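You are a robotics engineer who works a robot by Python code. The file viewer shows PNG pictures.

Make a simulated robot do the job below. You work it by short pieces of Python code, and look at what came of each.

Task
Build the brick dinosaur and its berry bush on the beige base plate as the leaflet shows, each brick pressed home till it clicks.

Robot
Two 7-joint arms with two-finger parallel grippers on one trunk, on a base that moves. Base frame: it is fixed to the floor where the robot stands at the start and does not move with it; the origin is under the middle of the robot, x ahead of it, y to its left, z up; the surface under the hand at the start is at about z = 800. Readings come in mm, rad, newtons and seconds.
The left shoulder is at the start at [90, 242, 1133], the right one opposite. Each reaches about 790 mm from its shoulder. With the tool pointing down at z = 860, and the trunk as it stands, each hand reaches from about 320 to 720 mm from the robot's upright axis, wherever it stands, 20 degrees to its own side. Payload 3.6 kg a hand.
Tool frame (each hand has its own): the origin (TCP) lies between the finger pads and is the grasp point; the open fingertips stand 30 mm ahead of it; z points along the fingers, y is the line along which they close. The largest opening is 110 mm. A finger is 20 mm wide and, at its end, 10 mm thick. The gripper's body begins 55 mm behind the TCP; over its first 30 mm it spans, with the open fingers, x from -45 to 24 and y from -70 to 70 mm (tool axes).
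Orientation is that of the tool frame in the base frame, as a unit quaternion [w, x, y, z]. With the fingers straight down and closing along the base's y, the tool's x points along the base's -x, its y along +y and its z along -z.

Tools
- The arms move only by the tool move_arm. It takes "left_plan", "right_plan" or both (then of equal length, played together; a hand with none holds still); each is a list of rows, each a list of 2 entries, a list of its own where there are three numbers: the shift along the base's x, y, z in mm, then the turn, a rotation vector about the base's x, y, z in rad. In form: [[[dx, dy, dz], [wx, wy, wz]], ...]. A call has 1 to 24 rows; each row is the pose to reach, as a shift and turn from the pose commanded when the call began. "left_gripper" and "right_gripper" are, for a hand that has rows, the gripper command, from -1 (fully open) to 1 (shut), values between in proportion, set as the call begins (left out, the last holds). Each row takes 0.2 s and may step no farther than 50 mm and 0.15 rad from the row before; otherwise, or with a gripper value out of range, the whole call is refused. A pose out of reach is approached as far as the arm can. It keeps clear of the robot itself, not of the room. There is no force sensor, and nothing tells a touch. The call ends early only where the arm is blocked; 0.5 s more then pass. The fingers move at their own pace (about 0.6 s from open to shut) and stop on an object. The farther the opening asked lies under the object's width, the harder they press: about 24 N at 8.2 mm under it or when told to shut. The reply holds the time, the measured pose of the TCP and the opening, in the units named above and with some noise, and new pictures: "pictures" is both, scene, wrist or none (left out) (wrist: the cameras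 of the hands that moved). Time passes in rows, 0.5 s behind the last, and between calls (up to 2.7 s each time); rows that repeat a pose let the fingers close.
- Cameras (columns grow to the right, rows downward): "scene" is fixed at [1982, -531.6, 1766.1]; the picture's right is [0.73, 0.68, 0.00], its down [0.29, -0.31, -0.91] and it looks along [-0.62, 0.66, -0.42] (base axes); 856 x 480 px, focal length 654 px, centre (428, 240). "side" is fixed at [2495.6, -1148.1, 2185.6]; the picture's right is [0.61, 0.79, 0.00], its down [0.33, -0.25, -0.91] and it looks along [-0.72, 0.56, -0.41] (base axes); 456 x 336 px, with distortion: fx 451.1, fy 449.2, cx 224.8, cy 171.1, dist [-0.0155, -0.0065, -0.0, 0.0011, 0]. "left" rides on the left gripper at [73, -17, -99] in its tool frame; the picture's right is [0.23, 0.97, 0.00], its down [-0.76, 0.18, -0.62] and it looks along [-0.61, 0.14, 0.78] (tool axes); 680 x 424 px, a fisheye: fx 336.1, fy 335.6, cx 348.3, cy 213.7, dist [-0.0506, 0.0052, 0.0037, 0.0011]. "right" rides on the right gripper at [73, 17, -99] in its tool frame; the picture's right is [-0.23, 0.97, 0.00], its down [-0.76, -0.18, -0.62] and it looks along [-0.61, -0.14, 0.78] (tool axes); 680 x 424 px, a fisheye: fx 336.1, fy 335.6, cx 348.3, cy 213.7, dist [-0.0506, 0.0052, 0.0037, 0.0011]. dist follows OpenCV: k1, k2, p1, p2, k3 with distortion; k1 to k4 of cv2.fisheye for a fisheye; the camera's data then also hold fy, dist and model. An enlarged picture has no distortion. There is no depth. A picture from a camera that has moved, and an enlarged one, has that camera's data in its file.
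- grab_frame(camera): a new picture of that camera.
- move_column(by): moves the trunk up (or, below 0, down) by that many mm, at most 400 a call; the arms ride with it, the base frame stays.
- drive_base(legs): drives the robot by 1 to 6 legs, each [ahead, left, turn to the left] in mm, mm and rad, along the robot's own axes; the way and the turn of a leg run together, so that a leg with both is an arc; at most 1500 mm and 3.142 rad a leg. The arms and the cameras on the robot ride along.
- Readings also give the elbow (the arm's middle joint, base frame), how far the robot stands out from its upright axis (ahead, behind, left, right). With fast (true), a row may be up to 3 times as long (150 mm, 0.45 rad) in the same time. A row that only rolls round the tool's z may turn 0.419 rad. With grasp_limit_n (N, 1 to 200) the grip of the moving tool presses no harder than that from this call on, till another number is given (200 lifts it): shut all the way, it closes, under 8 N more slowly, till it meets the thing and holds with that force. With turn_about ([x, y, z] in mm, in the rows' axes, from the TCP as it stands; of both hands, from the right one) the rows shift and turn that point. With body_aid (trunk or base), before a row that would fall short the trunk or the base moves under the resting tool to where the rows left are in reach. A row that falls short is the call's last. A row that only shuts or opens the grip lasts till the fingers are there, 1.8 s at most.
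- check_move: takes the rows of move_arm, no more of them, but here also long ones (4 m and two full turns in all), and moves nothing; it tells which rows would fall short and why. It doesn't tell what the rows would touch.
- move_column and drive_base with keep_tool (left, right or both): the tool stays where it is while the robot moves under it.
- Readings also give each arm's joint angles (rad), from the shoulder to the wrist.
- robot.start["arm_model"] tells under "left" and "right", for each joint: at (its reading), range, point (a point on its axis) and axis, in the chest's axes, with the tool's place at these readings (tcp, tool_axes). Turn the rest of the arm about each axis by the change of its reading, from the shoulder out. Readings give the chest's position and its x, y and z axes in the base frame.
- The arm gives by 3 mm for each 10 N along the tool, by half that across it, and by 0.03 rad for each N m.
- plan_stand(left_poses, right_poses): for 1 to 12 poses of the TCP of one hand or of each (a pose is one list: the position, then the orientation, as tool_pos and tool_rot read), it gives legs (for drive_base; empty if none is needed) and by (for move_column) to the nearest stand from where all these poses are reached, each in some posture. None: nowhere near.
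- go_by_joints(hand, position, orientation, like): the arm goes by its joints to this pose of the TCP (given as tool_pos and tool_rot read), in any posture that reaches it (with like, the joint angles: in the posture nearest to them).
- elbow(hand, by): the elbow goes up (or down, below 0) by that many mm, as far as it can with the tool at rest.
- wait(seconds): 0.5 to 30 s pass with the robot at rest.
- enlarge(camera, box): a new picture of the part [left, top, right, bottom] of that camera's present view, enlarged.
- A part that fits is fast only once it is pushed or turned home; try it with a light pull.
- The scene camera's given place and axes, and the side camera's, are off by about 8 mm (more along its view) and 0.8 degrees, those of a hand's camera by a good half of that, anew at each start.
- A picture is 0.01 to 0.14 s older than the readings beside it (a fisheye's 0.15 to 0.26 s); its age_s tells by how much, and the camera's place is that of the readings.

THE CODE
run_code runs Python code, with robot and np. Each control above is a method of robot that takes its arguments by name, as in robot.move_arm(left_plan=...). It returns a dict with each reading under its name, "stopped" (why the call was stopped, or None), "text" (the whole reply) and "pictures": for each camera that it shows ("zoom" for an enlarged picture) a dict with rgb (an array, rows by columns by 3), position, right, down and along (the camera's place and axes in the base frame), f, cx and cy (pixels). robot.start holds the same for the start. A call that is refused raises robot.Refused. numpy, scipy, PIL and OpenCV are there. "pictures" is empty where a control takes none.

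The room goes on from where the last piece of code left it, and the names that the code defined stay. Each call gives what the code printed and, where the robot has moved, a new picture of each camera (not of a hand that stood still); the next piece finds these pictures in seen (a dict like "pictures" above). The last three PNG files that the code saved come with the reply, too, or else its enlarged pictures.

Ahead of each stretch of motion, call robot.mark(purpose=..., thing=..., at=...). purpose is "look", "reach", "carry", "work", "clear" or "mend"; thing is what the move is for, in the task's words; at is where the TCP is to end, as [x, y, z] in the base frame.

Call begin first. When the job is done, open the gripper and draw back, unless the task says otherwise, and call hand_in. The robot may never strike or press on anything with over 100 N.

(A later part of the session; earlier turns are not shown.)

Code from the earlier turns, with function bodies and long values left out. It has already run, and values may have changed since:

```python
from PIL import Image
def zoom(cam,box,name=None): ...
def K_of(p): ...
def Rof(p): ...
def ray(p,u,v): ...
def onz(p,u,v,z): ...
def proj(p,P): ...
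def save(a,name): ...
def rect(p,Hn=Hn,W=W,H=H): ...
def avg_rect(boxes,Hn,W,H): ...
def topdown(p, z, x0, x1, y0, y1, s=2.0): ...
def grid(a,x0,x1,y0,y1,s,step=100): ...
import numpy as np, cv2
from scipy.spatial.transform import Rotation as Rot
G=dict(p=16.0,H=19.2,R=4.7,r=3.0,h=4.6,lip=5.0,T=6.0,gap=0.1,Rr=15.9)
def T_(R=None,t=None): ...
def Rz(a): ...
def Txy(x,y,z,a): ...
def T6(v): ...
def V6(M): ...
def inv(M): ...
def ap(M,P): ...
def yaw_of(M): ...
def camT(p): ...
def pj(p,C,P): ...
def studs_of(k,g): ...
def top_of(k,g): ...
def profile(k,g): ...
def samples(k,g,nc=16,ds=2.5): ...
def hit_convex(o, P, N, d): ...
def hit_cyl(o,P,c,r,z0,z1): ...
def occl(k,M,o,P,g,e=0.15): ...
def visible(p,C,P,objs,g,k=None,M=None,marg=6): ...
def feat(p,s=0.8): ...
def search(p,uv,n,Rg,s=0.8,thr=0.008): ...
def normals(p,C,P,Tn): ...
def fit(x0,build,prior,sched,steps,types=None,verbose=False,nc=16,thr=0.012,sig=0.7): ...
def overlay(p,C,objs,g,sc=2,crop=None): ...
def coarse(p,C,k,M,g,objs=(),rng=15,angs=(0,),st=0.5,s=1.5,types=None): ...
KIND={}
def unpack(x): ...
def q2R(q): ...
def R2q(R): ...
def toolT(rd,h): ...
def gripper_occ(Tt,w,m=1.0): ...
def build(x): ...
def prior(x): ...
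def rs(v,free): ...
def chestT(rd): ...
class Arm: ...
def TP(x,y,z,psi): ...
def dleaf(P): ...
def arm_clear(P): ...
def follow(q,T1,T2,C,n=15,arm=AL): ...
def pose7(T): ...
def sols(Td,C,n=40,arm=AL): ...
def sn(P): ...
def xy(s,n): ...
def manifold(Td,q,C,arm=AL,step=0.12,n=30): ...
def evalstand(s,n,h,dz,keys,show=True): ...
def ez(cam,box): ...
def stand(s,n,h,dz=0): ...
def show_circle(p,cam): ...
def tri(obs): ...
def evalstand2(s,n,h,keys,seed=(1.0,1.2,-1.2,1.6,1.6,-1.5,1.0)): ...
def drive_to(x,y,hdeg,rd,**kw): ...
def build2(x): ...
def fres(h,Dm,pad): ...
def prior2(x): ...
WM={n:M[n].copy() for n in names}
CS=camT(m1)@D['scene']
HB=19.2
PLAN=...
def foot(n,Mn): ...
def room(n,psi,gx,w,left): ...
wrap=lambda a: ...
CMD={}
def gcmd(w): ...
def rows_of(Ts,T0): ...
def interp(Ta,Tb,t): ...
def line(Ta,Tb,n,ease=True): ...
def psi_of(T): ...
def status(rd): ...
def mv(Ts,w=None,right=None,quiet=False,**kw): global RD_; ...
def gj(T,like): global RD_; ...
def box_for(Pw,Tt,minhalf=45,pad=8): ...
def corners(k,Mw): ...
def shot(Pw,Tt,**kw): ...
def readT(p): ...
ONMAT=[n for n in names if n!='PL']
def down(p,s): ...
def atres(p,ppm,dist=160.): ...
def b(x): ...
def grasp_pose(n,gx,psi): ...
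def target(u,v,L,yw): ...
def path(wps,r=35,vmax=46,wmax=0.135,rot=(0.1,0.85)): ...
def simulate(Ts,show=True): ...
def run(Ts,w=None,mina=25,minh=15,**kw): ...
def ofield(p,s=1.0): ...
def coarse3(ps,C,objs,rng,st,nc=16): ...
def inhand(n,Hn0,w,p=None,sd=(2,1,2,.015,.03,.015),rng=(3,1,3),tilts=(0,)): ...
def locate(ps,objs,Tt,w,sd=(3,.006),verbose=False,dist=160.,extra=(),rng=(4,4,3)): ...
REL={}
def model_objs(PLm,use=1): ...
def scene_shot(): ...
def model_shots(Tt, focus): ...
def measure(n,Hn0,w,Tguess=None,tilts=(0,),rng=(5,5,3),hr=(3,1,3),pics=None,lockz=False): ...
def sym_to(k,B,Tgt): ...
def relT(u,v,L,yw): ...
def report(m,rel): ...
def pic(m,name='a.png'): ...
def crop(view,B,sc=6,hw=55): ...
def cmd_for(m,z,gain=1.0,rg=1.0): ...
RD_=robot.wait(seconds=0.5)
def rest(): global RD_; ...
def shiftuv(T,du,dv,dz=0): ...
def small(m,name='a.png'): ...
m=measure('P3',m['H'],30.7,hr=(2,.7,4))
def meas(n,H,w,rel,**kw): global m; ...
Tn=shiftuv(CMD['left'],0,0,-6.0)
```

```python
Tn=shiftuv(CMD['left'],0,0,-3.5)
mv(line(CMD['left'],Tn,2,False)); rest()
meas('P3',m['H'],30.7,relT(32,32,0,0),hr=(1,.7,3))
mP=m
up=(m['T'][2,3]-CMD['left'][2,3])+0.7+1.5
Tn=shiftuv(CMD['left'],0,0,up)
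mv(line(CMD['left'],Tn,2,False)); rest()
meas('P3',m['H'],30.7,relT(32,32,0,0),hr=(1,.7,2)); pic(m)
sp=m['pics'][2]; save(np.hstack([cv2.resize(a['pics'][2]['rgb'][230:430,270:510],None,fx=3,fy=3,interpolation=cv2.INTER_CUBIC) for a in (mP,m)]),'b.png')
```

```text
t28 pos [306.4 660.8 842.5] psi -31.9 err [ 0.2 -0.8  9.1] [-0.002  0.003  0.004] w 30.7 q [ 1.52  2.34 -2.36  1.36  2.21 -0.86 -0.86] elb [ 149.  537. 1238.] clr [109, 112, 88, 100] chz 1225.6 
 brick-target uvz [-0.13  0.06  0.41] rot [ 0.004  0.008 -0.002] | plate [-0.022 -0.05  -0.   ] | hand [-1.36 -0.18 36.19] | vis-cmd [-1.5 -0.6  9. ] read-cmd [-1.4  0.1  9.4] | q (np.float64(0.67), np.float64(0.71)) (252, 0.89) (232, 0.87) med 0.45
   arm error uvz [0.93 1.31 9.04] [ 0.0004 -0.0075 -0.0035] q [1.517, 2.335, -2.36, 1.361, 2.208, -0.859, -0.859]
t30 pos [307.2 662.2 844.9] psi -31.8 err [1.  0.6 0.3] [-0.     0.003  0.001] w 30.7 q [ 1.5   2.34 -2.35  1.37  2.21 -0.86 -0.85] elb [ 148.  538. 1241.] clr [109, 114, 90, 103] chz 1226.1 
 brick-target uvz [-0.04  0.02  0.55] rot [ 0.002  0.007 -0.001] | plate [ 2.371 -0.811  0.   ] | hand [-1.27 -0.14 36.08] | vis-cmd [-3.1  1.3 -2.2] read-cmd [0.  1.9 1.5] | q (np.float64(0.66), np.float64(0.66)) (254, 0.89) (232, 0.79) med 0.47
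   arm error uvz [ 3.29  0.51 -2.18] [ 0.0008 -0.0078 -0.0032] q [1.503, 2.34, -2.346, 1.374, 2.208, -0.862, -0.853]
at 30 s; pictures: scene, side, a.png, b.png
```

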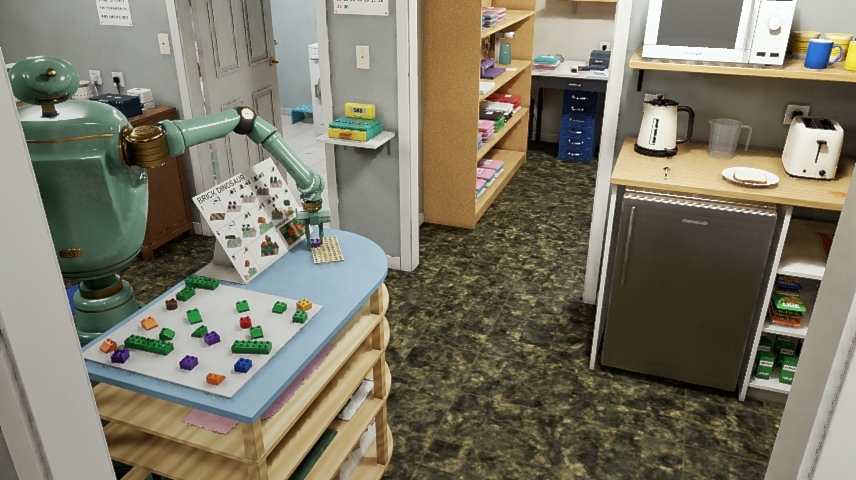

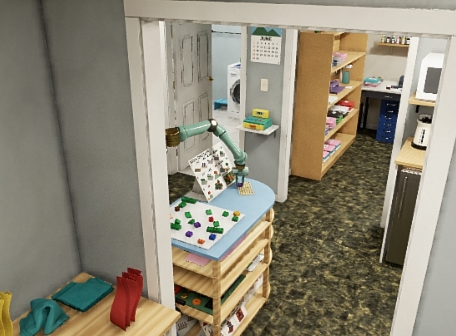

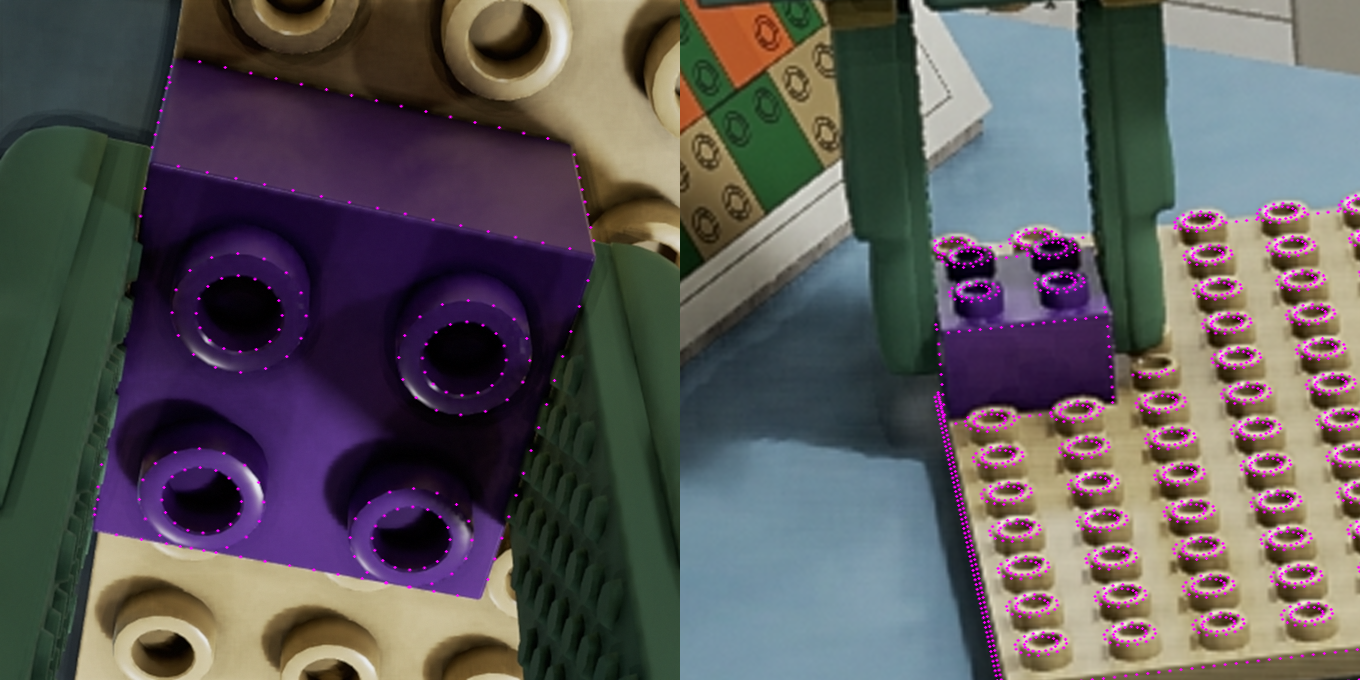

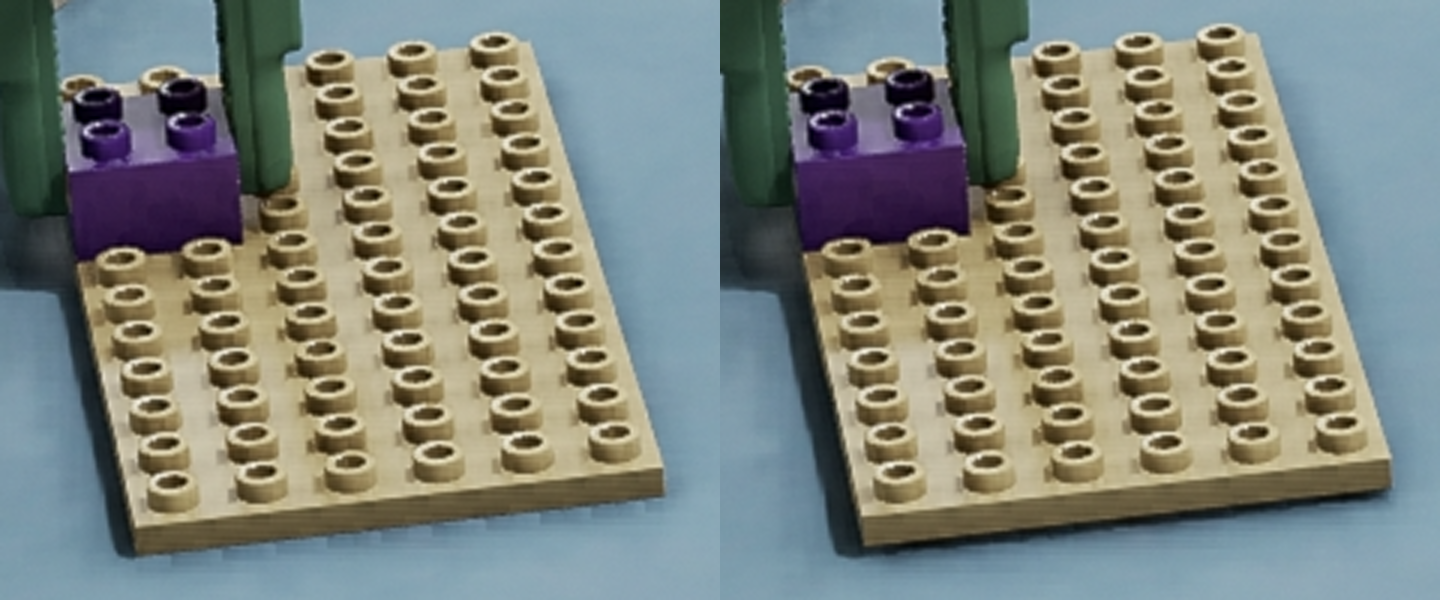

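```python
WM['PL']=mP['PL'].copy()
NAME={'P':'purple brick','BR':'brown round brick','RD':'red round brick','S3':'long green slope','Gs':'green slope','L6':'green 2x6 brick','L8':'green 2x8 brick','O':'orange slope','G22':'green 2x2 brick','Y':'yellow brick','B23':'green 2x3 brick'}
def nm(n): return NAME.get(n) or NAME.get(n[:2]) or NAME[n[0]]
PL_={p[0]:p for p in PLAN}
def rel_of(n): return relT(*PL_[n][1:5])
def obstacles(skip=()):
    o=[(n,KIND[n],WM[n]) for n in ONMAT]+[('PL',KIND['PL'],WM['PL'])]+[(n,KIND[n],WM['PL']@REL[n]) for n in REL]
    return [a for a in o if a[0] not in skip]
def dbox(P,k,Mk):
    l=ap(inv(Mk),P); h=np.array([k[1]*8,k[2]*8]); H=(G['T'] if k[0]=='plate' else HB)
    def db(lo,hi):
        d=np.maximum(lo-l,l-hi); return np.linalg.norm(np.maximum(d,0),axis=1)+np.minimum(d.max(1),0)
    x0=-h[0]+3.3 if k[0]!='slope' else h[0]-12.7
    return np.minimum(db(np.r_[-h,0],np.r_[h,H]),db(np.array([x0,-h[1]+3.3,0]),np.array([h[0]-3.3,h[1]-3.3,H+4.5])))
def finger_pts(w):
    P=[[x,s*(w/2+t),z] for s in(-1,1) for x in (-10,-5,0,5,10) for z,ts in ((30,(0,5,10)),(20,(0,11)),(8,(0,12)),(5,(17,)),(-15,(0,18)),(-35,(0,19)),(-55,(0,20))) for t in ts]
    return np.vstack([np.array(P,float),[[x,y,-55] for x in (-45,-10,24) for y in np.linspace(-70,70,11)]])
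def brick_pts(k,H):
    a=k[1]*8-.2;b=k[2]*8-.2
    return ap(H,[[x,y,0] for x in np.linspace(-a,a,k[1]*2+1) for y in np.linspace(-b,b,5)])
def clearance(Ts,P,skip=(),cut0=0,cut1=0):
    prev=CMD['left']; best=(999,None,None); a=CMD['left'][:3,3]; b=Ts[-1][:3,3]; obs=obstacles(skip)
    for i,T in enumerate(Ts):
        for t in (.25,.5,.75,1):
            Ti=interp(prev,T,t); c=Ti[:3,3]
            if np.linalg.norm(c-a)<cut0 or np.linalg.norm(c-b)<cut1: continue
            Q=ap(Ti,P)
            for n,k,Mk in obs:
                if np.linalg.norm(Mk[:2,3]-c[:2])>220: continue
                d=dbox(Q,k,Mk).min()
                if d<best[0]: best=(round(float(d),1),n,i)
        prev=T
    return best
def model_top(): return WM['PL'][2,3]+max([G['T']]+[REL[n][2,3]+HB for n in REL])+4.5
VIA=np.array([455,500.])
def pick_path(n,psi,gx,zt=None,via=None,start=None):
    Tg=grasp_pose(n,gx,psi); Ta=CMD['left'] if start is None else start; a=Ta[:3,3]; b=Tg[:3,3]
    z1=max(a[2]+42,model_top()+30+18); z2=b[2]+52
    via=[np.r_[VIA,(z1+z2)/2+4]] if via is None else via
    return Tg,path([Ta,np.r_[a[:2],z1]]+via+[np.r_[b[:2],z2],Tg])
def set_down(n,dz):
    robot.mark(purpose='clear',thing=nm(n),at=[float(a) for a in CMD['left'][:3,3]+[0,0,40]])
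    mv([shiftuv(CMD['left'],0,0,-dz)],quiet=True); REL[n]=rel_of(n)
def let_go(w): mv([CMD['left']],w=w,quiet=True); print('opening',RD_['left_width'])
def go_pick(n,psi,w=44,w2=None,**kw):
    global Tgr
    gx=PL_[n][5] if 'gx' not in kw else kw.pop('gx')
    Tgr,Ts=pick_path(n,psi,gx,**kw)
    cl=clearance(Ts,finger_pts(w2 or w),cut0=14 if not w2 else 40); print('finger clearance',cl); assert cl[0]>2.5
    robot.mark(purpose='reach',thing=nm(n),at=[float(a) for a in Tgr[:3,3]])
    run(Ts+[Ts[-1]],w=w2)
def pick_check(n,w):
    H0=inv(Tgr)@WM[n]; Hh,info,v=inhand(n,H0,w,sd=(3,3,2,.01,.01,.02),rng=(4.5,4.5,2.5))
    d=Hh[:3,3]-H0[:3,3]; r=Rot.from_matrix(Hh[:3,:3]@H0[:3,:3].T).as_rotvec()
    print('brick in tool, off by',d.round(1),r.round(3),'score %.2f'%info['score'],info['per']); save(cv2.resize(overlay(*v,G,1),None,fx=.6,fy=.6,interpolation=cv2.INTER_AREA),'a.png')
    return Hh,d
set_down('P3',1.7); let_go(44)
go_pick('P4',-5)
Hh,d=pick_check('P4',44)
```

```text
opening 44.5
finger clearance (5.3, 'P3', 0)
sim rows 19 ok True arm clr 61 hand clr 48 q [ 0.95  1.1  -1.16  1.53  1.71 -1.54  1.45]
t35 pos [576.5 119.2 843.1] psi -4.9 err [-0.9 -0.9 -2.1] [0.004 0.002 0.001] w 44.5 q [ 0.97  1.11 -1.19  1.54  1.72 -1.53  1.45] elb [ 426.  348. 1124.] clr [61, 66, 161, 298] chz 1224.9 
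brick in tool, off by [ 0.7 -0.  -0.7] [-0.003 -0.008  0.002] score 0.73 {(0, 0): (324, 0.95)}
at 35 s; pictures: scene, left, side, a.png
```

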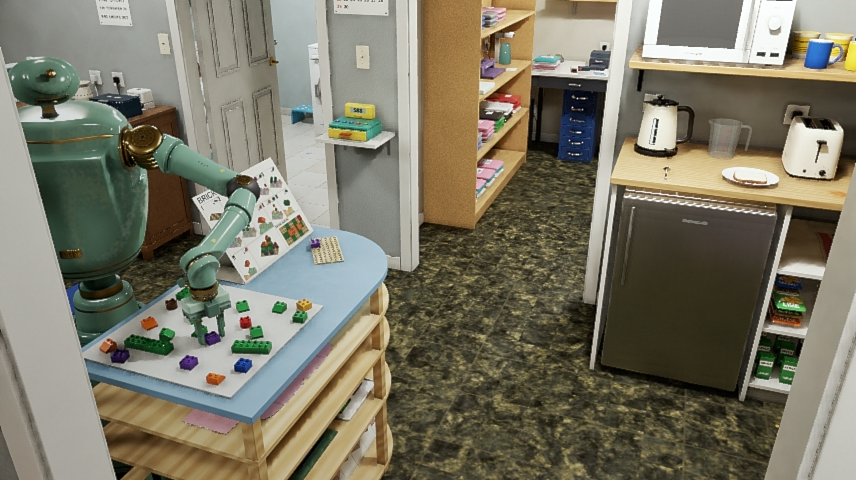

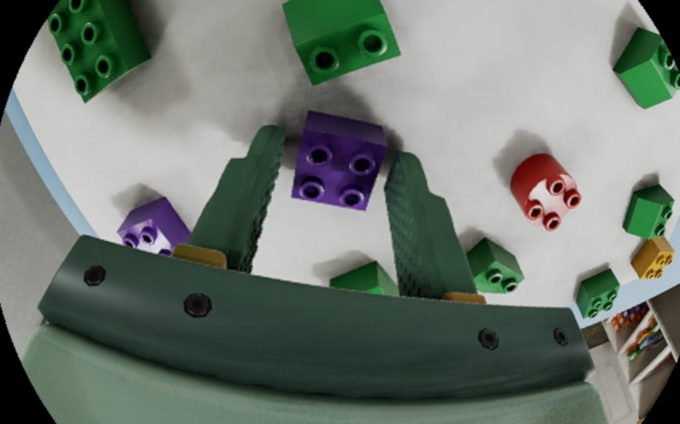

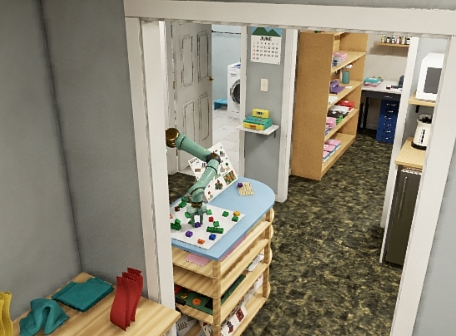

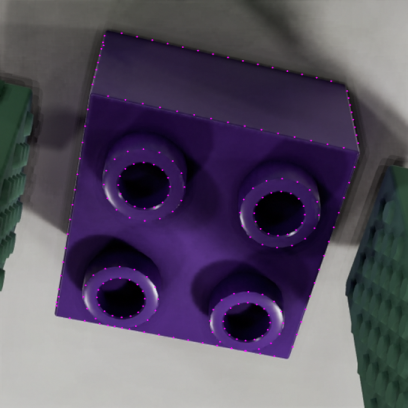

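```python
TIP=7.6
def relT(u,v,L,yw): return Txy(u,v,G['T']+0.35+L*HB,np.radians(yw))
REL['P3']=rel_of('P3')
def plate_fix(occ=(),sp=None,show=True):
    sp=scene_shot() if sp is None else sp
    PL0=WM['PL'].copy(); objs=model_objs(PL0)+list(occ)
    sh,sc=coarse3([sp],CS,objs,(4,4,0),(.3,.3,1),nc=8); PL0[:3,3]+=sh
    b=lambda x:(G,[(sp,CS,model_objs(PL0@Txy(x[0],x[1],0,x[2]))+list(occ))])
    x,info=fit(np.zeros(3),b,lambda x:x/np.r_[3,3,.03],(3,2.5,2,2),[.05,.05,1e-4],sig=1.5,nc=12)
    P=PL0@Txy(x[0],x[1],0,x[2]); d=inv(WM['PL'])@P; WM['PL']=P
    if show: print('plate moved',d[:2,3].round(2),'%.4f'%yaw_of(d),'score %.2f'%sc,'at',P[:2,3].round(1),'%.1f'%np.degrees(yaw_of(P)),[b[1] for b in info['per'].values()])
def grip(n,Hg):
    global HH,WW
    mv([CMD['left']],w=0,quiet=True); WW=RD_['left_width']; ONMAT.remove(n)
    Hg=Hg.copy(); c=ap(Hg,[0,0,0]); Hg[1,3]=0
    HH,info,v=inhand(n,Hg,WW,rng=(2.4,1,2)); print('gripped',WW,'seat',HH[:3,3].round(2),'score %.2f'%info['score'],info['per'])
    return HH
BIAS=np.array([2.0,1.3,-0.5])
def carry_path(n,psi_off,zh=8.0,via=None):
    k=KIND[n]; Tg=WM['PL']@rel_of(n); want=wrap(np.degrees(yaw_of(WM['PL']))+psi_off); best=None
    for j in range(4):
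        if k[0]=='slope' and j: continue
        if k[1]!=k[2] and j%2: continue
        T=T_(t=[0,0,zh])@Tg@Txy(0,0,0,j*np.pi/2)@inv(HH); e=abs(wrap(psi_of(T)-want))
        if best is None or e<best[0]: best=(e,T)
    assert best[0]<10,best
    T=best[1]; Bc=(T@HH)[:3,3]; T=TP(0,0,0,psi_of(T)); T[:3,3]=Bc-T[:3,:3]@HH[:3,3]-WM['PL'][:3,:3]@BIAS
    a=CMD['left'][:3,3]; b=T[:3,3]; z1=a[2]+56; z2=max(b[2]+30,model_top()+38+18)
    via=[np.r_[VIA,(z1+z2)/2+4]] if via is None else via
    return path([CMD['left'],np.r_[a[:2],z1]]+via+[np.r_[b[:2],z2],T])
def carry(n,psi_off=180,**kw):
    plate_fix(); Ts=carry_path(n,psi_off,**kw)
    c1=clearance(Ts,finger_pts(WW+1)); c2=clearance(Ts,brick_pts(KIND[n],HH),cut1=12); print('clearance fingers',c1,'brick',c2)
    assert c1[0]>1.0 and c2[0]>2
    robot.mark(purpose='carry',thing=nm(n),at=[float(a) for a in Ts[-1][:3,3]-[0,0,8]])
    run(Ts+[Ts[-1]]); rest()
def guess(Tr):
    T=CMD['left'].copy(); T[:3,3]=Tr[:3,3]+WM['PL'][:3,:3]@np.array([0.3,1.6,-1.0]); return T
def look(n,**kw):
    global HH
    meas(n,HH,WW,rel_of(n),hr=kw.pop('hr',(1,.7,1)),Tguess=guess,rng=kw.pop('rng',(3.6,3.6,2)),**kw); HH=m['H']; return m
grip('P4',Hh); carry('P4'); look('P4'); small(m)
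```

```text
gripped 30.7 seat [ 0.32 -0.01 35.7 ] score 0.66 {(0, 0): (316, 0.92)}
plate moved [-0.57 -1.78] 0.0005 score 0.55 at [350.6 672.2] 148.3 [0.95, 0.89]
clearance fingers (10.0, 'PL', 17) brick (15.8, 'Gs2', 0)
sim rows 19 ok True arm clr 63 hand clr 96 q [ 1.67  2.21 -2.4   0.97  2.43 -1.07 -1.03]
t40 pos [343.8 717.2 849.4] psi -31.7 err [ 0.9  1.1 -0.9] [-0.004  0.001 -0.   ] w 30.7 q [ 1.75  2.26 -2.32  0.97  2.29 -1.15 -0.96] elb [ 173.  535. 1189.] clr [89, 74, 81, 152] chz 1222.7 
 brick-target uvz [-1.25 -1.53  7.82] rot [ 0.002  0.003 -0.004] | plate [ 0.042 -0.054 -0.002] | hand [ 0.43 -0.27 35.66] | vis-cmd [-0.1  0.7 -0.7] read-cmd [-0.3  1.4  0.7] | q (np.float64(0.67), np.float64(0.72)) (253, 0.91) (235, 0.86) med 0.47
   arm error uvz [ 0.46 -0.49 -0.73] [-0.003  -0.0045 -0.0024] q [1.751, 2.258, -2.318, 0.969, 2.29, -1.154, -0.958]
at 40 s; pictures: scene, left, side, a.png
```

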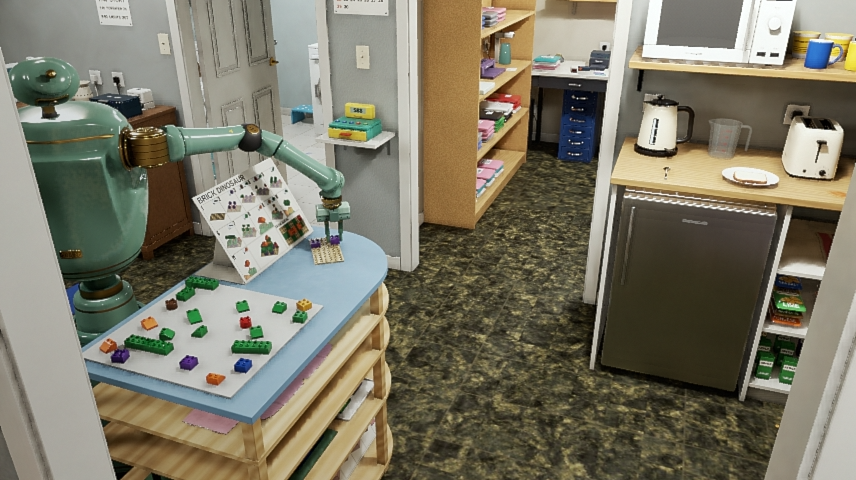

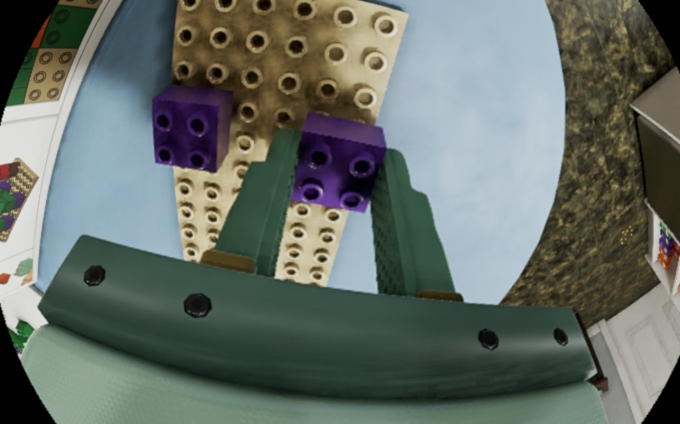

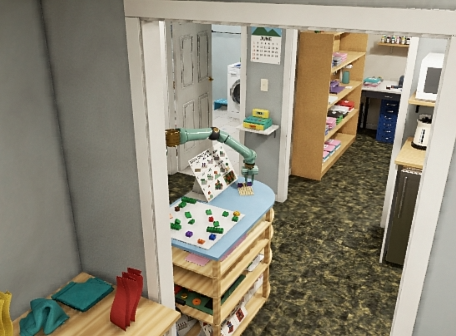

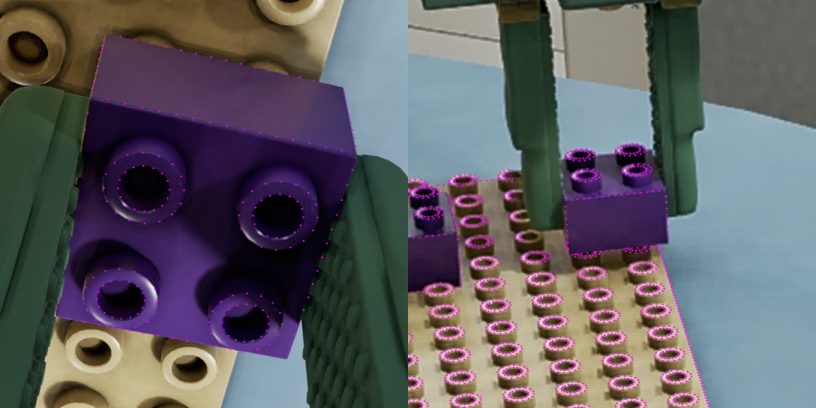

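```python
def nudge(n,z=4.75,rg=0.0):
    Tn=cmd_for(m,z,rg=rg) if rg else shiftuv(CMD['left'],-m['d'][0],-m['d'][1],z-m['d'][2])
    mv([Tn],quiet=True); rest(); look(n)
def aligned(tol=0.35): 
    k=KIND[m['n']]; return max(abs(m['d'][0]),abs(m['d'][1]))+abs(m['r'][2])*(k[1]-2)*8<tol and m['d'][2]<5.3
def align(n,tries=3,tol=0.35):
    for i in range(tries):
        if aligned(tol): return True
        nudge(n)
    return aligned(tol)
print(align('P4')); small(m)
```

```text
brick-target uvz [0.45 0.25 5.8 ] rot [ 0.001  0.002 -0.003] | plate [-0.002  0.019  0.   ] | hand [ 0.5  -0.25 35.62] | vis-cmd [-0.6  0.6  0.3] read-cmd [-0.7  1.6  1.1] | q (np.float64(0.66), np.float64(0.71)) (253, 0.93) (235, 0.91) med 0.46
   arm error uvz [ 0.86 -0.19  0.29] [-0.0032 -0.0044 -0.0018] q [1.752, 2.265, -2.321, 0.976, 2.285, -1.147, -0.96]
 brick-target uvz [0.03 0.13 4.38] rot [ 0.     0.002 -0.003] | plate [-0.008 -0.02  -0.   ] | hand [ 0.47 -0.23 35.66] | vis-cmd [-0.7  0.5 -0. ] read-cmd [-0.2  1.3  1.5] | q (np.float64(0.66), np.float64(0.71)) (251, 0.9) (235, 0.91) med 0.46
   arm error uvz [ 0.9  -0.09 -0.04] [-0.003  -0.0041 -0.0027] q [1.759, 2.264, -2.327, 0.97, 2.285, -1.145, -0.962]
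True
at 42 s; pictures: scene, left, side, a.png
```

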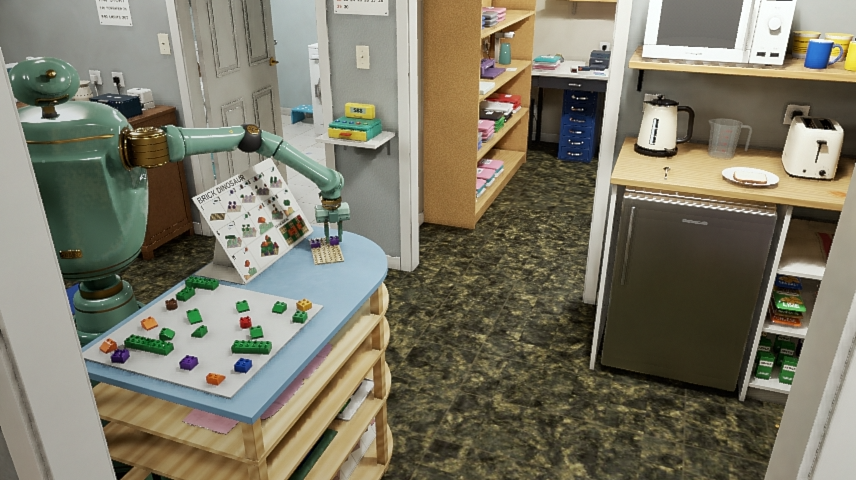

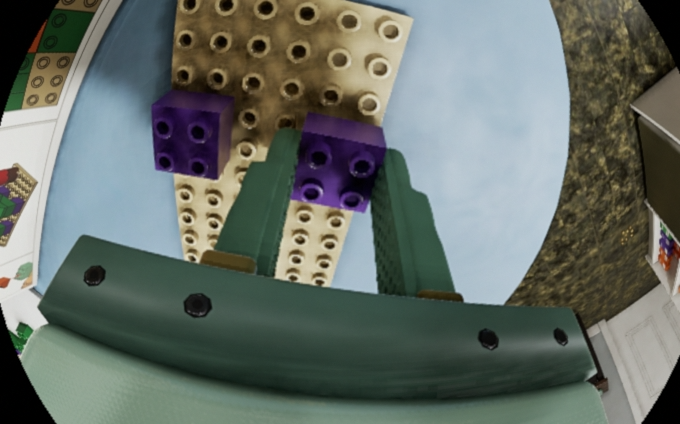

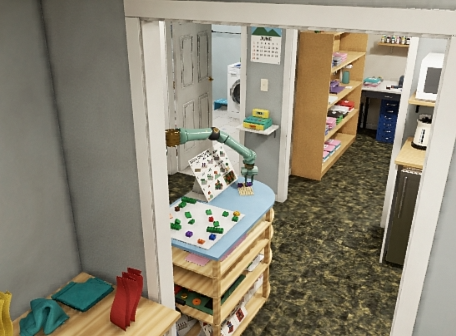

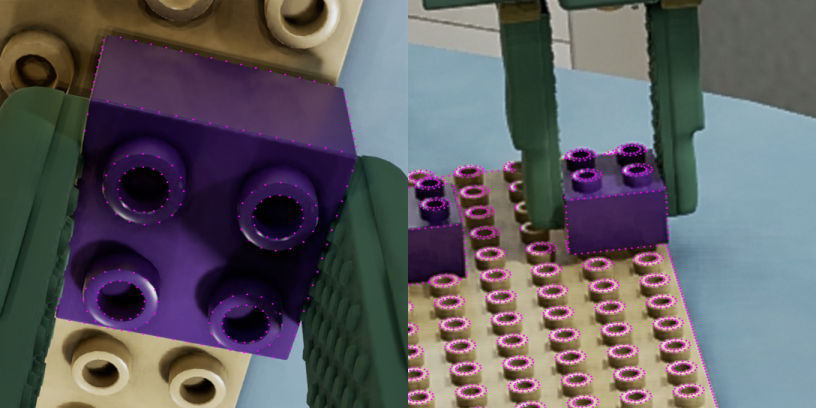

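```python
def press(n,depth=9.0,pull=1.6):
    global ZSEAT,PLpre
    T0=CMD['left']; z0=m['d'][2]; ZSEAT=T0[2,3]-z0; PLpre=WM['PL'].copy()
    zs=[z0-1.6,0,-0.5*depth,-depth,-depth,-0.45*depth]+([pull] if pull else [-0.5])
    robot.mark(purpose='work',thing=nm(n),at=[float(T0[0,3]),float(T0[1,3]),float(ZSEAT)])
    mv([shiftuv(T0,0,0,z-z0) for z in zs]); rest()
def pull_check(n,hr=(1.5,.7,2),tilts=(0,)):
    global HH,pc
    k=KIND[n]; ph=shot(corners(k,HH),np.eye(4)); H2,ih,v=inhand(n,HH,WW,p=ph,rng=hr,tilts=tilts)
    Tg=m['Tg']; Tt=T_(t=[0,0,0.7])@Tg@inv(H2); ps=model_shots(None,None)
    Tw,il,views=locate(ps,model_objs(WM['PL']),Tt,WW,extra=[(k,H2,0)],rng=(2,2,4),sd=(3,.02))
    B=Tw@H2; Rp=WM['PL'][:3,:3].T; d=Rp@(B[:3,3]-Tg[:3,3]); r=Rp@Rot.from_matrix(B[:3,:3]@Tg[:3,:3].T).as_rotvec()
    sp=scene_shot(); occ=gripper_occ(Tw,WW+2,1.5)
    sh,sc=coarse3([sp],CS,[(k,B,1)]+model_objs(WM['PL'],0)+occ,(0,2,4),(1,.2,.2))
    print('PULL: brick on its seat uvz',d.round(2),r.round(3),'slip',(H2[:3,3]-HH[:3,3]).round(2),'| scene sees brick raised by',(B[2,3]+sh[2]-Tg[2,3]).round(1),'q %.2f %.2f %.2f'%(ih['score'],il['score'],sc))
    HH=H2; pc=dict(d=d,r=r,ph=ph,sp=sp,B=B,views=views,ps=ps)
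    a=cv2.resize(overlay(*v,G,1),None,fx=.6,fy=.6,interpolation=cv2.INTER_AREA); b=cv2.resize(sp['rgb'][170:442,250:550],None,fx=1.5,fy=1.5,interpolation=cv2.INTER_CUBIC)
    save(np.hstack([a,b]),'a.png')
    return d[2]<0.6 and np.abs(d[:2]).max()<0.7
press('P4'); print(pull_check('P4'))
```

```text
t44 pos [341.2 716.2 842.1] psi -31.7 err [-0.3  0.8 -1.3] [-0.003  0.003 -0.   ] w 30.7 q [ 1.82  2.28 -2.31  0.96  2.22 -1.17 -0.94] elb [ 173.  530. 1178.] clr [88, 65, 71, 147] chz 1225.5 
PULL: brick on its seat uvz [-0.35  0.02 -0.42] [ 0.001  0.006 -0.003] slip [-0.29  0.02  0.18] | scene sees brick raised by 0.2 q 0.65 0.68 0.42
True
at 45 s; pictures: scene, left, side, a.png
```

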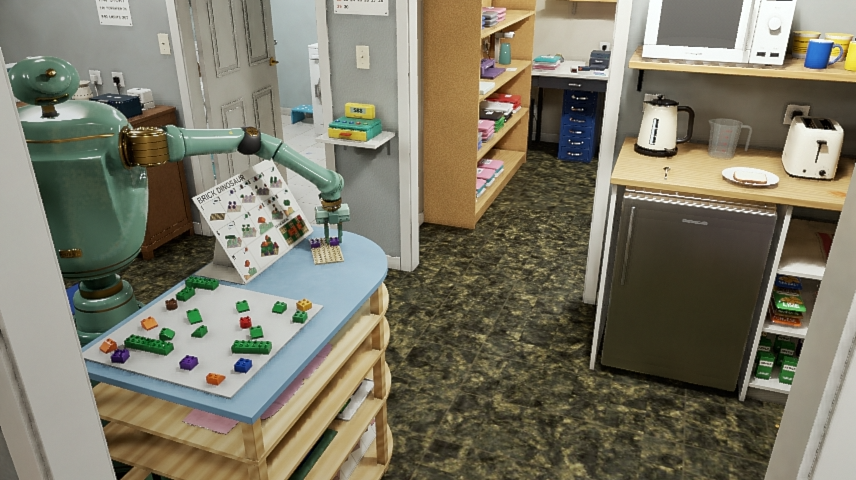

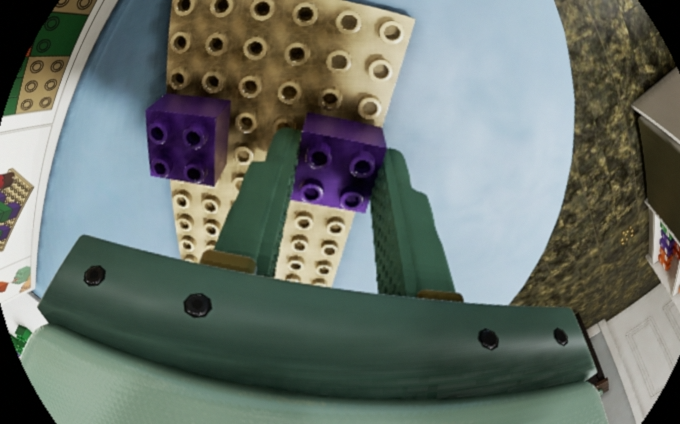

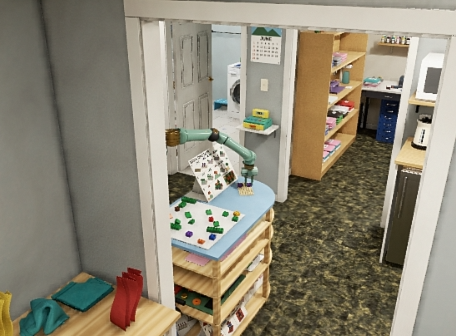

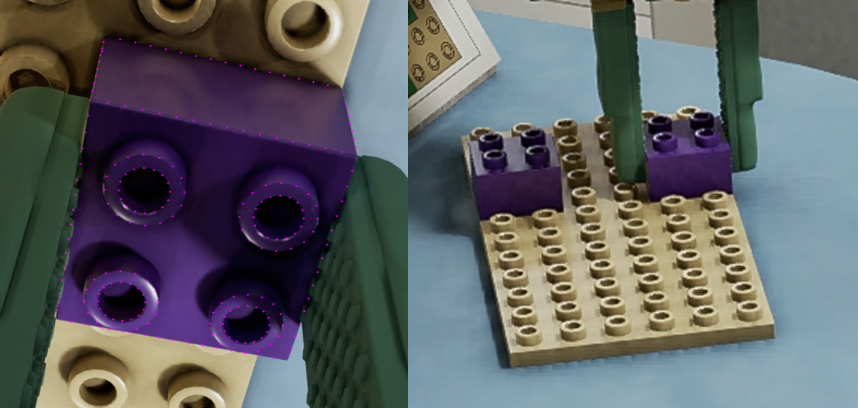

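```python
mv([shiftuv(CMD['left'],0,0,1.5)]); rest()
ok=pull_check('P4'); print(ok)
assert ok
set_down('P4',CMD['left'][2,3]-ZSEAT+0.2); let_go(44)
TIP=8.0
go_pick('P2',-63); rest()
Hh,d=pick_check('P2',44)
```

```text
t45 pos [342.2 716.5 842.4] psi -31.7 err [ 0.7  1.1 -2.5] [-0.003  0.003 -0.   ] w 30.7 q [ 1.81  2.28 -2.31  0.96  2.22 -1.18 -0.94] elb [ 170.  535. 1180.] clr [89, 66, 72, 148] chz 1225.7 
PULL: brick on its seat uvz [-0.32  0.06 -0.39] [ 0.003  0.006 -0.003] slip [ 0.03 -0.04 -0.04] | scene sees brick raised by 1.2 q 0.67 0.68 0.43
True
opening 44.5
finger clearance (6.0, 'P2', 20)
sim rows 22 ok True arm clr 76 hand clr 97 q [ 1.31  0.76 -1.55  1.03  1.88 -1.46  0.28]
t52 pos [635.   24.2 845.9] psi -63.4 err [ 0.3 -1.1 -0. ] [-0.001  0.003  0.   ] w 44.5 q [ 1.32  0.76 -1.57  1.02  1.89 -1.45  0.27] elb [ 458.  226. 1138.] clr [78, 89, 198, 401] chz 1227.5 
brick in tool, off by [ 0.3 -1.2 -0.8] [ 0.002 -0.009  0.002] score 0.74 {(0, 0): (324, 0.9)}
at 52 s; pictures: scene, left, side, a.png
```

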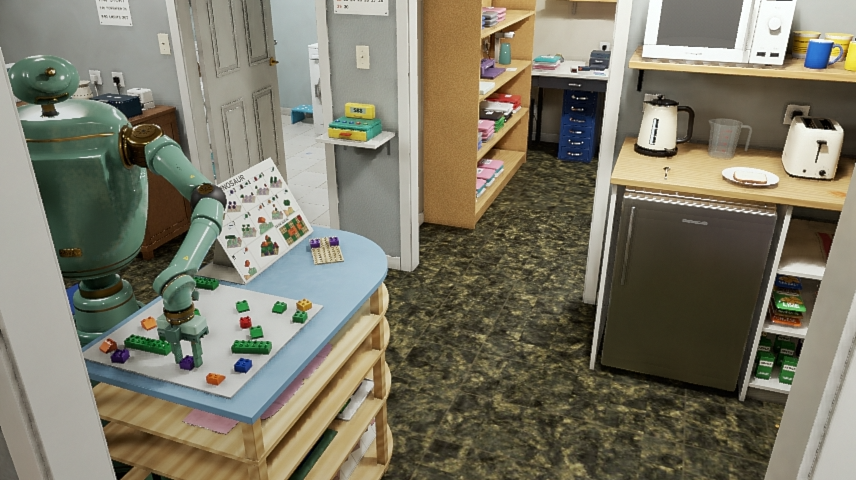

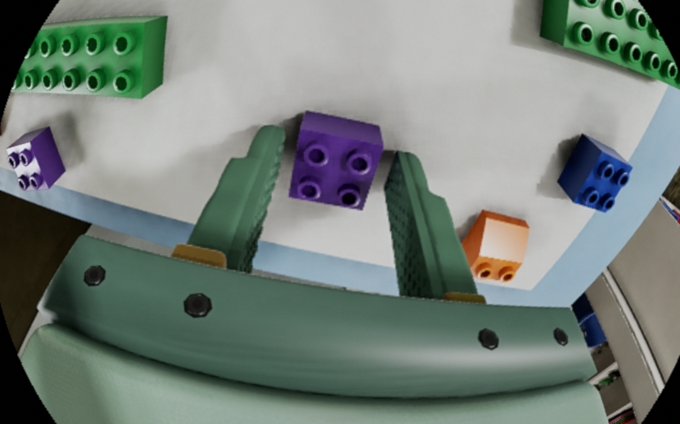

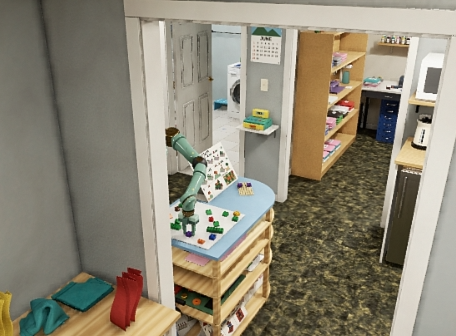

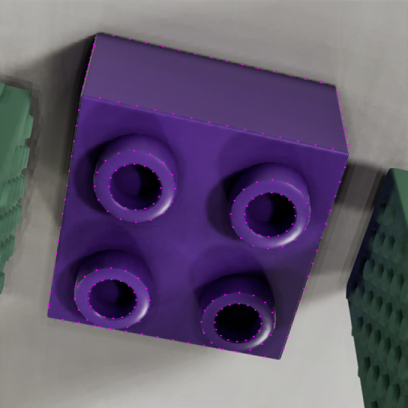

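```python
BIAS=np.array([1.2,0.5,-0.5])
grip('P2',Hh); carry('P2',zh=7.0); look('P2'); ok=align('P2'); print(ok); small(m)
```

```text
gripped 30.9 seat [ 1.19 -0.18 37.03] score 0.68 {(0, 0): (320, 0.88)}
plate moved [-0.01  0.73] 0.0044 score 0.54 at [350.3 671.6] 148.4 [0.94, 0.88, 0.93]
clearance fingers (10.4, 'PL', 18) brick (17.7, 'PL', 17)
sim rows 20 ok True arm clr 80 hand clr 80 q [ 1.55  2.28 -2.25  1.43  2.08 -0.95 -0.58]
t57 pos [363.2 629.  853.3] psi -30.5 err [0.  2.1 2.6] [0.001 0.004 0.004] w 30.8 q [ 1.56  2.3  -2.23  1.44  2.07 -0.99 -0.57] elb [ 162.  536. 1234.] clr [105, 107, 102, 139] chz 1225.8 
 brick-target uvz [ 0.81 -1.55  9.74] rot [0.006 0.009 0.001] | plate [-0.021  0.029  0.001] | hand [ 1.18 -0.22 37.13] | vis-cmd [-0.8  1.8  2.3] read-cmd [-0.9  3.1  3.1] | q (np.float64(0.65), np.float64(0.64)) (256, 0.91) (236, 0.94) med 0.44
   arm error uvz [ 1.67 -1.12  2.33] [ 0.0014 -0.0085 -0.0031] q [1.553, 2.3, -2.227, 1.44, 2.066, -0.986, -0.569]
 brick-target uvz [-0.12  0.1   3.79] rot [ 0.007  0.008 -0.   ] | plate [-0.043  0.277  0.001] | hand [ 1.26 -0.19 36.96] | vis-cmd [-0.8  1.4  1.2] read-cmd [-1.1  2.7  2.4] | q (np.float64(0.66), np.float64(0.63)) (256, 0.93) (236, 0.91) med 0.43
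   arm error uvz [ 1.37 -0.77  1.19] [ 0.0019 -0.0092 -0.0038] q [1.567, 2.293, -2.248, 1.436, 2.056, -0.972, -0.567]
True
at 59 s; pictures: scene, left, side, a.png
```

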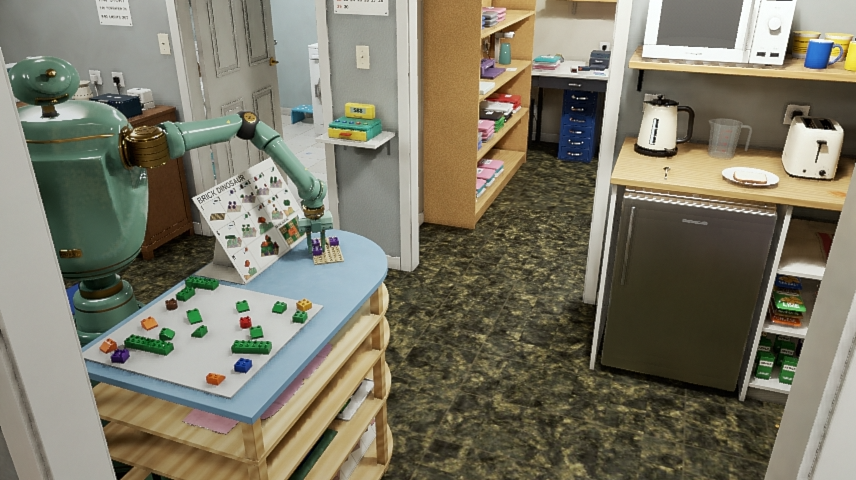

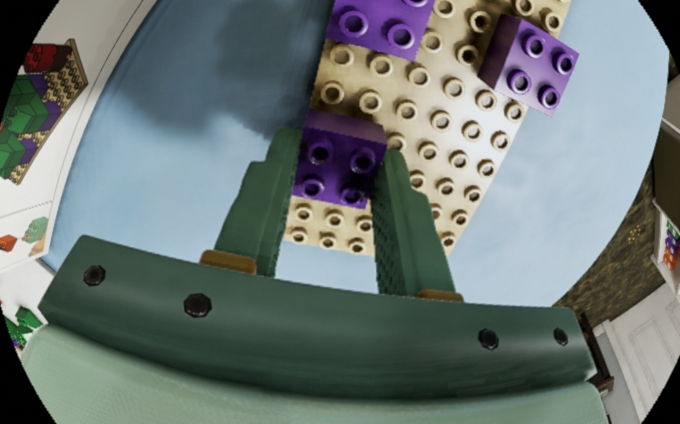

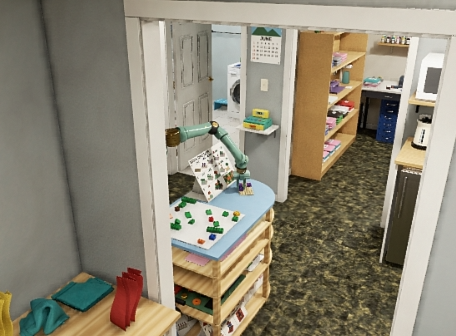

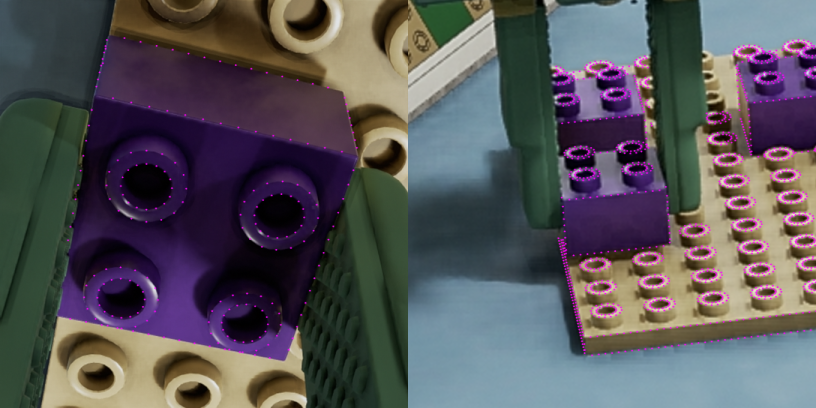

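```python
press('P2',pull=2.6); ok=pull_check('P2'); print(ok)
assert ok
Image.open('a.png').save('b.png')
set_down('P2',CMD['left'][2,3]-ZSEAT+0.0); let_go(44)
go_pick('P1',-50); rest()
Hh,d=pick_check('P1',44)
```

```text
t61 pos [363.  626.6 845.5] psi -30.4 err [-0.1  1.4  1. ] [-0.001  0.002  0.002] w 30.8 q [ 1.6   2.3  -2.25  1.44  2.03 -0.99 -0.55] elb [ 163.  535. 1226.] clr [103, 100, 94, 133] chz 1225.9 
PULL: brick on its seat uvz [-0.3  -0.06 -0.19] [0.003 0.005 0.002] slip [-0.15  0.06  0.03] | scene sees brick raised by 1.4 q 0.64 0.66 0.47
True
opening 44.7
finger clearance (5.6, 'P2', 0)
sim rows 21 ok True arm clr 77 hand clr 82 q [ 1.3   0.64 -1.6   1.46  1.74 -1.53  1.11]
t67 pos [486.9 -80.4 844.4] psi -50.2 err [ 0.8 -0.4 -1.5] [-0.004 -0.    -0.003] w 44.7 q [ 1.3   0.64 -1.59  1.47  1.73 -1.54  1.13] elb [ 453.  193. 1123.] clr [76, 88, 201, 397] chz 1224.4 
brick in tool, off by [ 0.7 -0.9 -1.1] [ 0.006 -0.005  0.008] score 0.73 {(0, 0): (326, 0.91)}
at 68 s; pictures: scene, left, side, b.png, a.png
```

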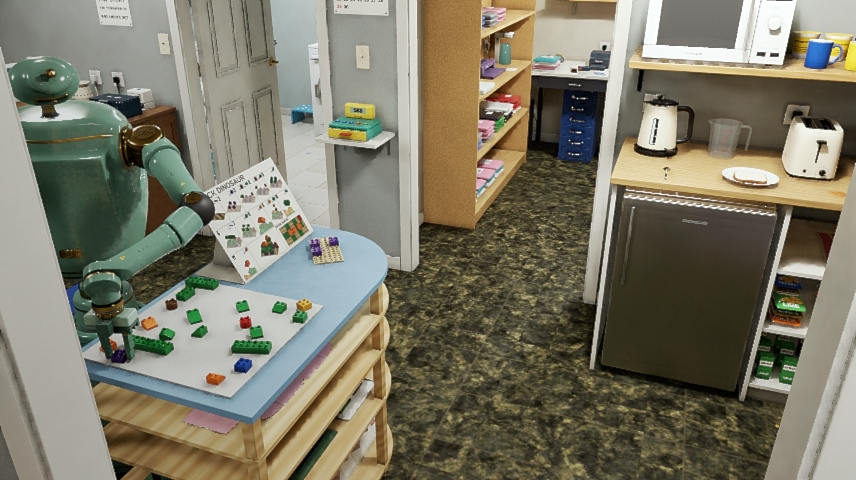

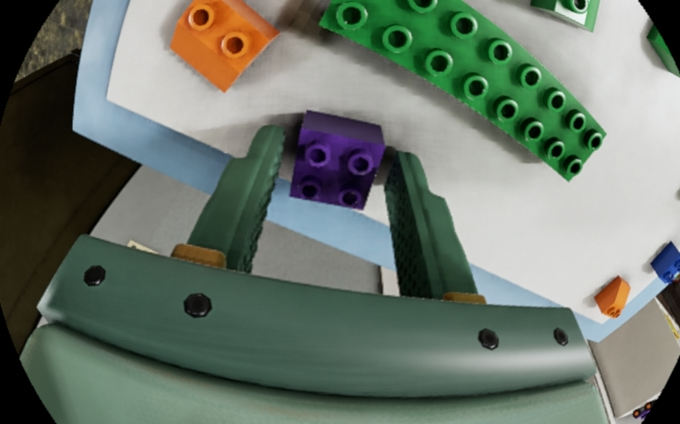

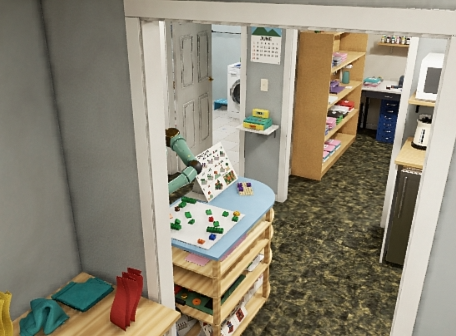

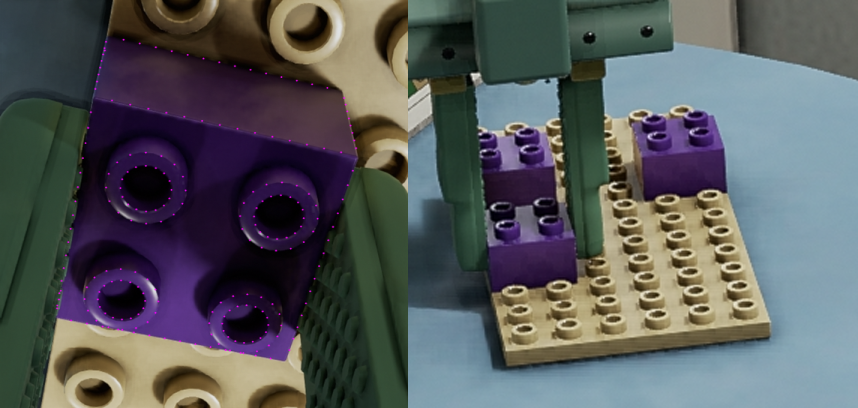

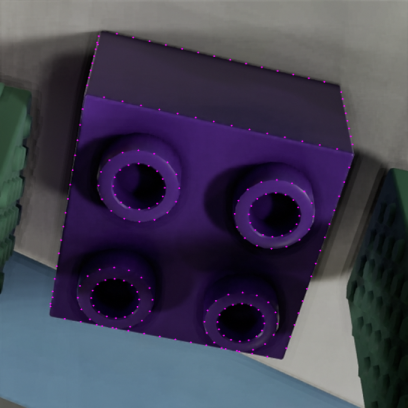

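```python
for n in ONMAT: WM[n][:3,3]+=np.array([-0.7,-0.3,0.4])
BIAS=np.array([1.3,0.0,0.2])
grip('P1',Hh); carry('P1',zh=7.5); look('P1'); ok=align('P1'); print(ok); small(m,'b.png')
assert ok
press('P1',pull=2.6); ok=pull_check('P1'); print(ok)
```

```text
gripped 30.9 seat [ 0.6  -0.24 37.13] score 0.68 {(0, 0): (325, 0.84)}
plate moved [0.16 0.79] 0.0052 score 0.53 at [349.6 670.7] 148.8 [0.93, 0.94, 0.9, 0.96]
clearance fingers (10.3, 'PL', 20) brick (17.8, 'PL', 19)
sim rows 22 ok True arm clr 76 hand clr 94 q [ 1.72  2.17 -2.31  1.05  2.26 -1.12 -0.78]
t73 pos [394.6 683.1 850.5] psi -30.9 err [-0.7  2.4 -0.1] [-0.005  0.005  0.003] w 30.9 q [ 1.72  2.17 -2.31  1.05  2.25 -1.12 -0.78] elb [ 202.  533. 1200.] clr [92, 86, 102, 181] chz 1225.9 
 brick-target uvz [ 1.93 -0.51  7.68] rot [ 0.003 -0.003  0.   ] | plate [ 0.065 -0.079 -0.001] | hand [ 0.9  -0.25 36.85] | vis-cmd [-2.1  1.8  0.1] read-cmd [-2.3  2.4  0.9] | q (np.float64(0.66), np.float64(0.68)) (262, 0.89) (236, 0.94) med 0.46
   arm error uvz [ 2.7  -0.42  0.1 ] [-0.0043 -0.0073 -0.0046] q [1.721, 2.169, -2.309, 1.054, 2.248, -1.119, -0.782]
 brick-target uvz [0.3  0.22 4.56] rot [ 0.003 -0.003  0.   ] | plate [0.026 0.01  0.   ] | hand [ 0.92 -0.26 36.87] | vis-cmd [-2.5  1.7 -0.1] read-cmd [-2.7  2.8  1.8] | q (np.float64(0.66), np.float64(0.66)) (262, 0.91) (236, 0.93) med 0.46
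   arm error uvz [ 3.02 -0.2  -0.08] [-0.0045 -0.0072 -0.0046] q [1.731, 2.166, -2.321, 1.052, 2.244, -1.112, -0.782]
True
t77 pos [396.  677.3 845.8] psi -31.0 err [-0.7 -2.   0.1] [-0.005  0.004  0.005] w 30.9 q [ 1.73  2.17 -2.33  1.06  2.24 -1.1  -0.77] elb [ 203.  532. 1197.] clr [91, 84, 100, 178] chz 1225.8 
PULL: brick on its seat uvz [-0.27  0.03 -0.27] [0.003 0.005 0.001] slip [-0.24  0.06 -0.03] | scene sees brick raised by 2.1 q 0.63 0.67 0.43
True
at 77 s; pictures: scene, left, side, b.png, a.png
```

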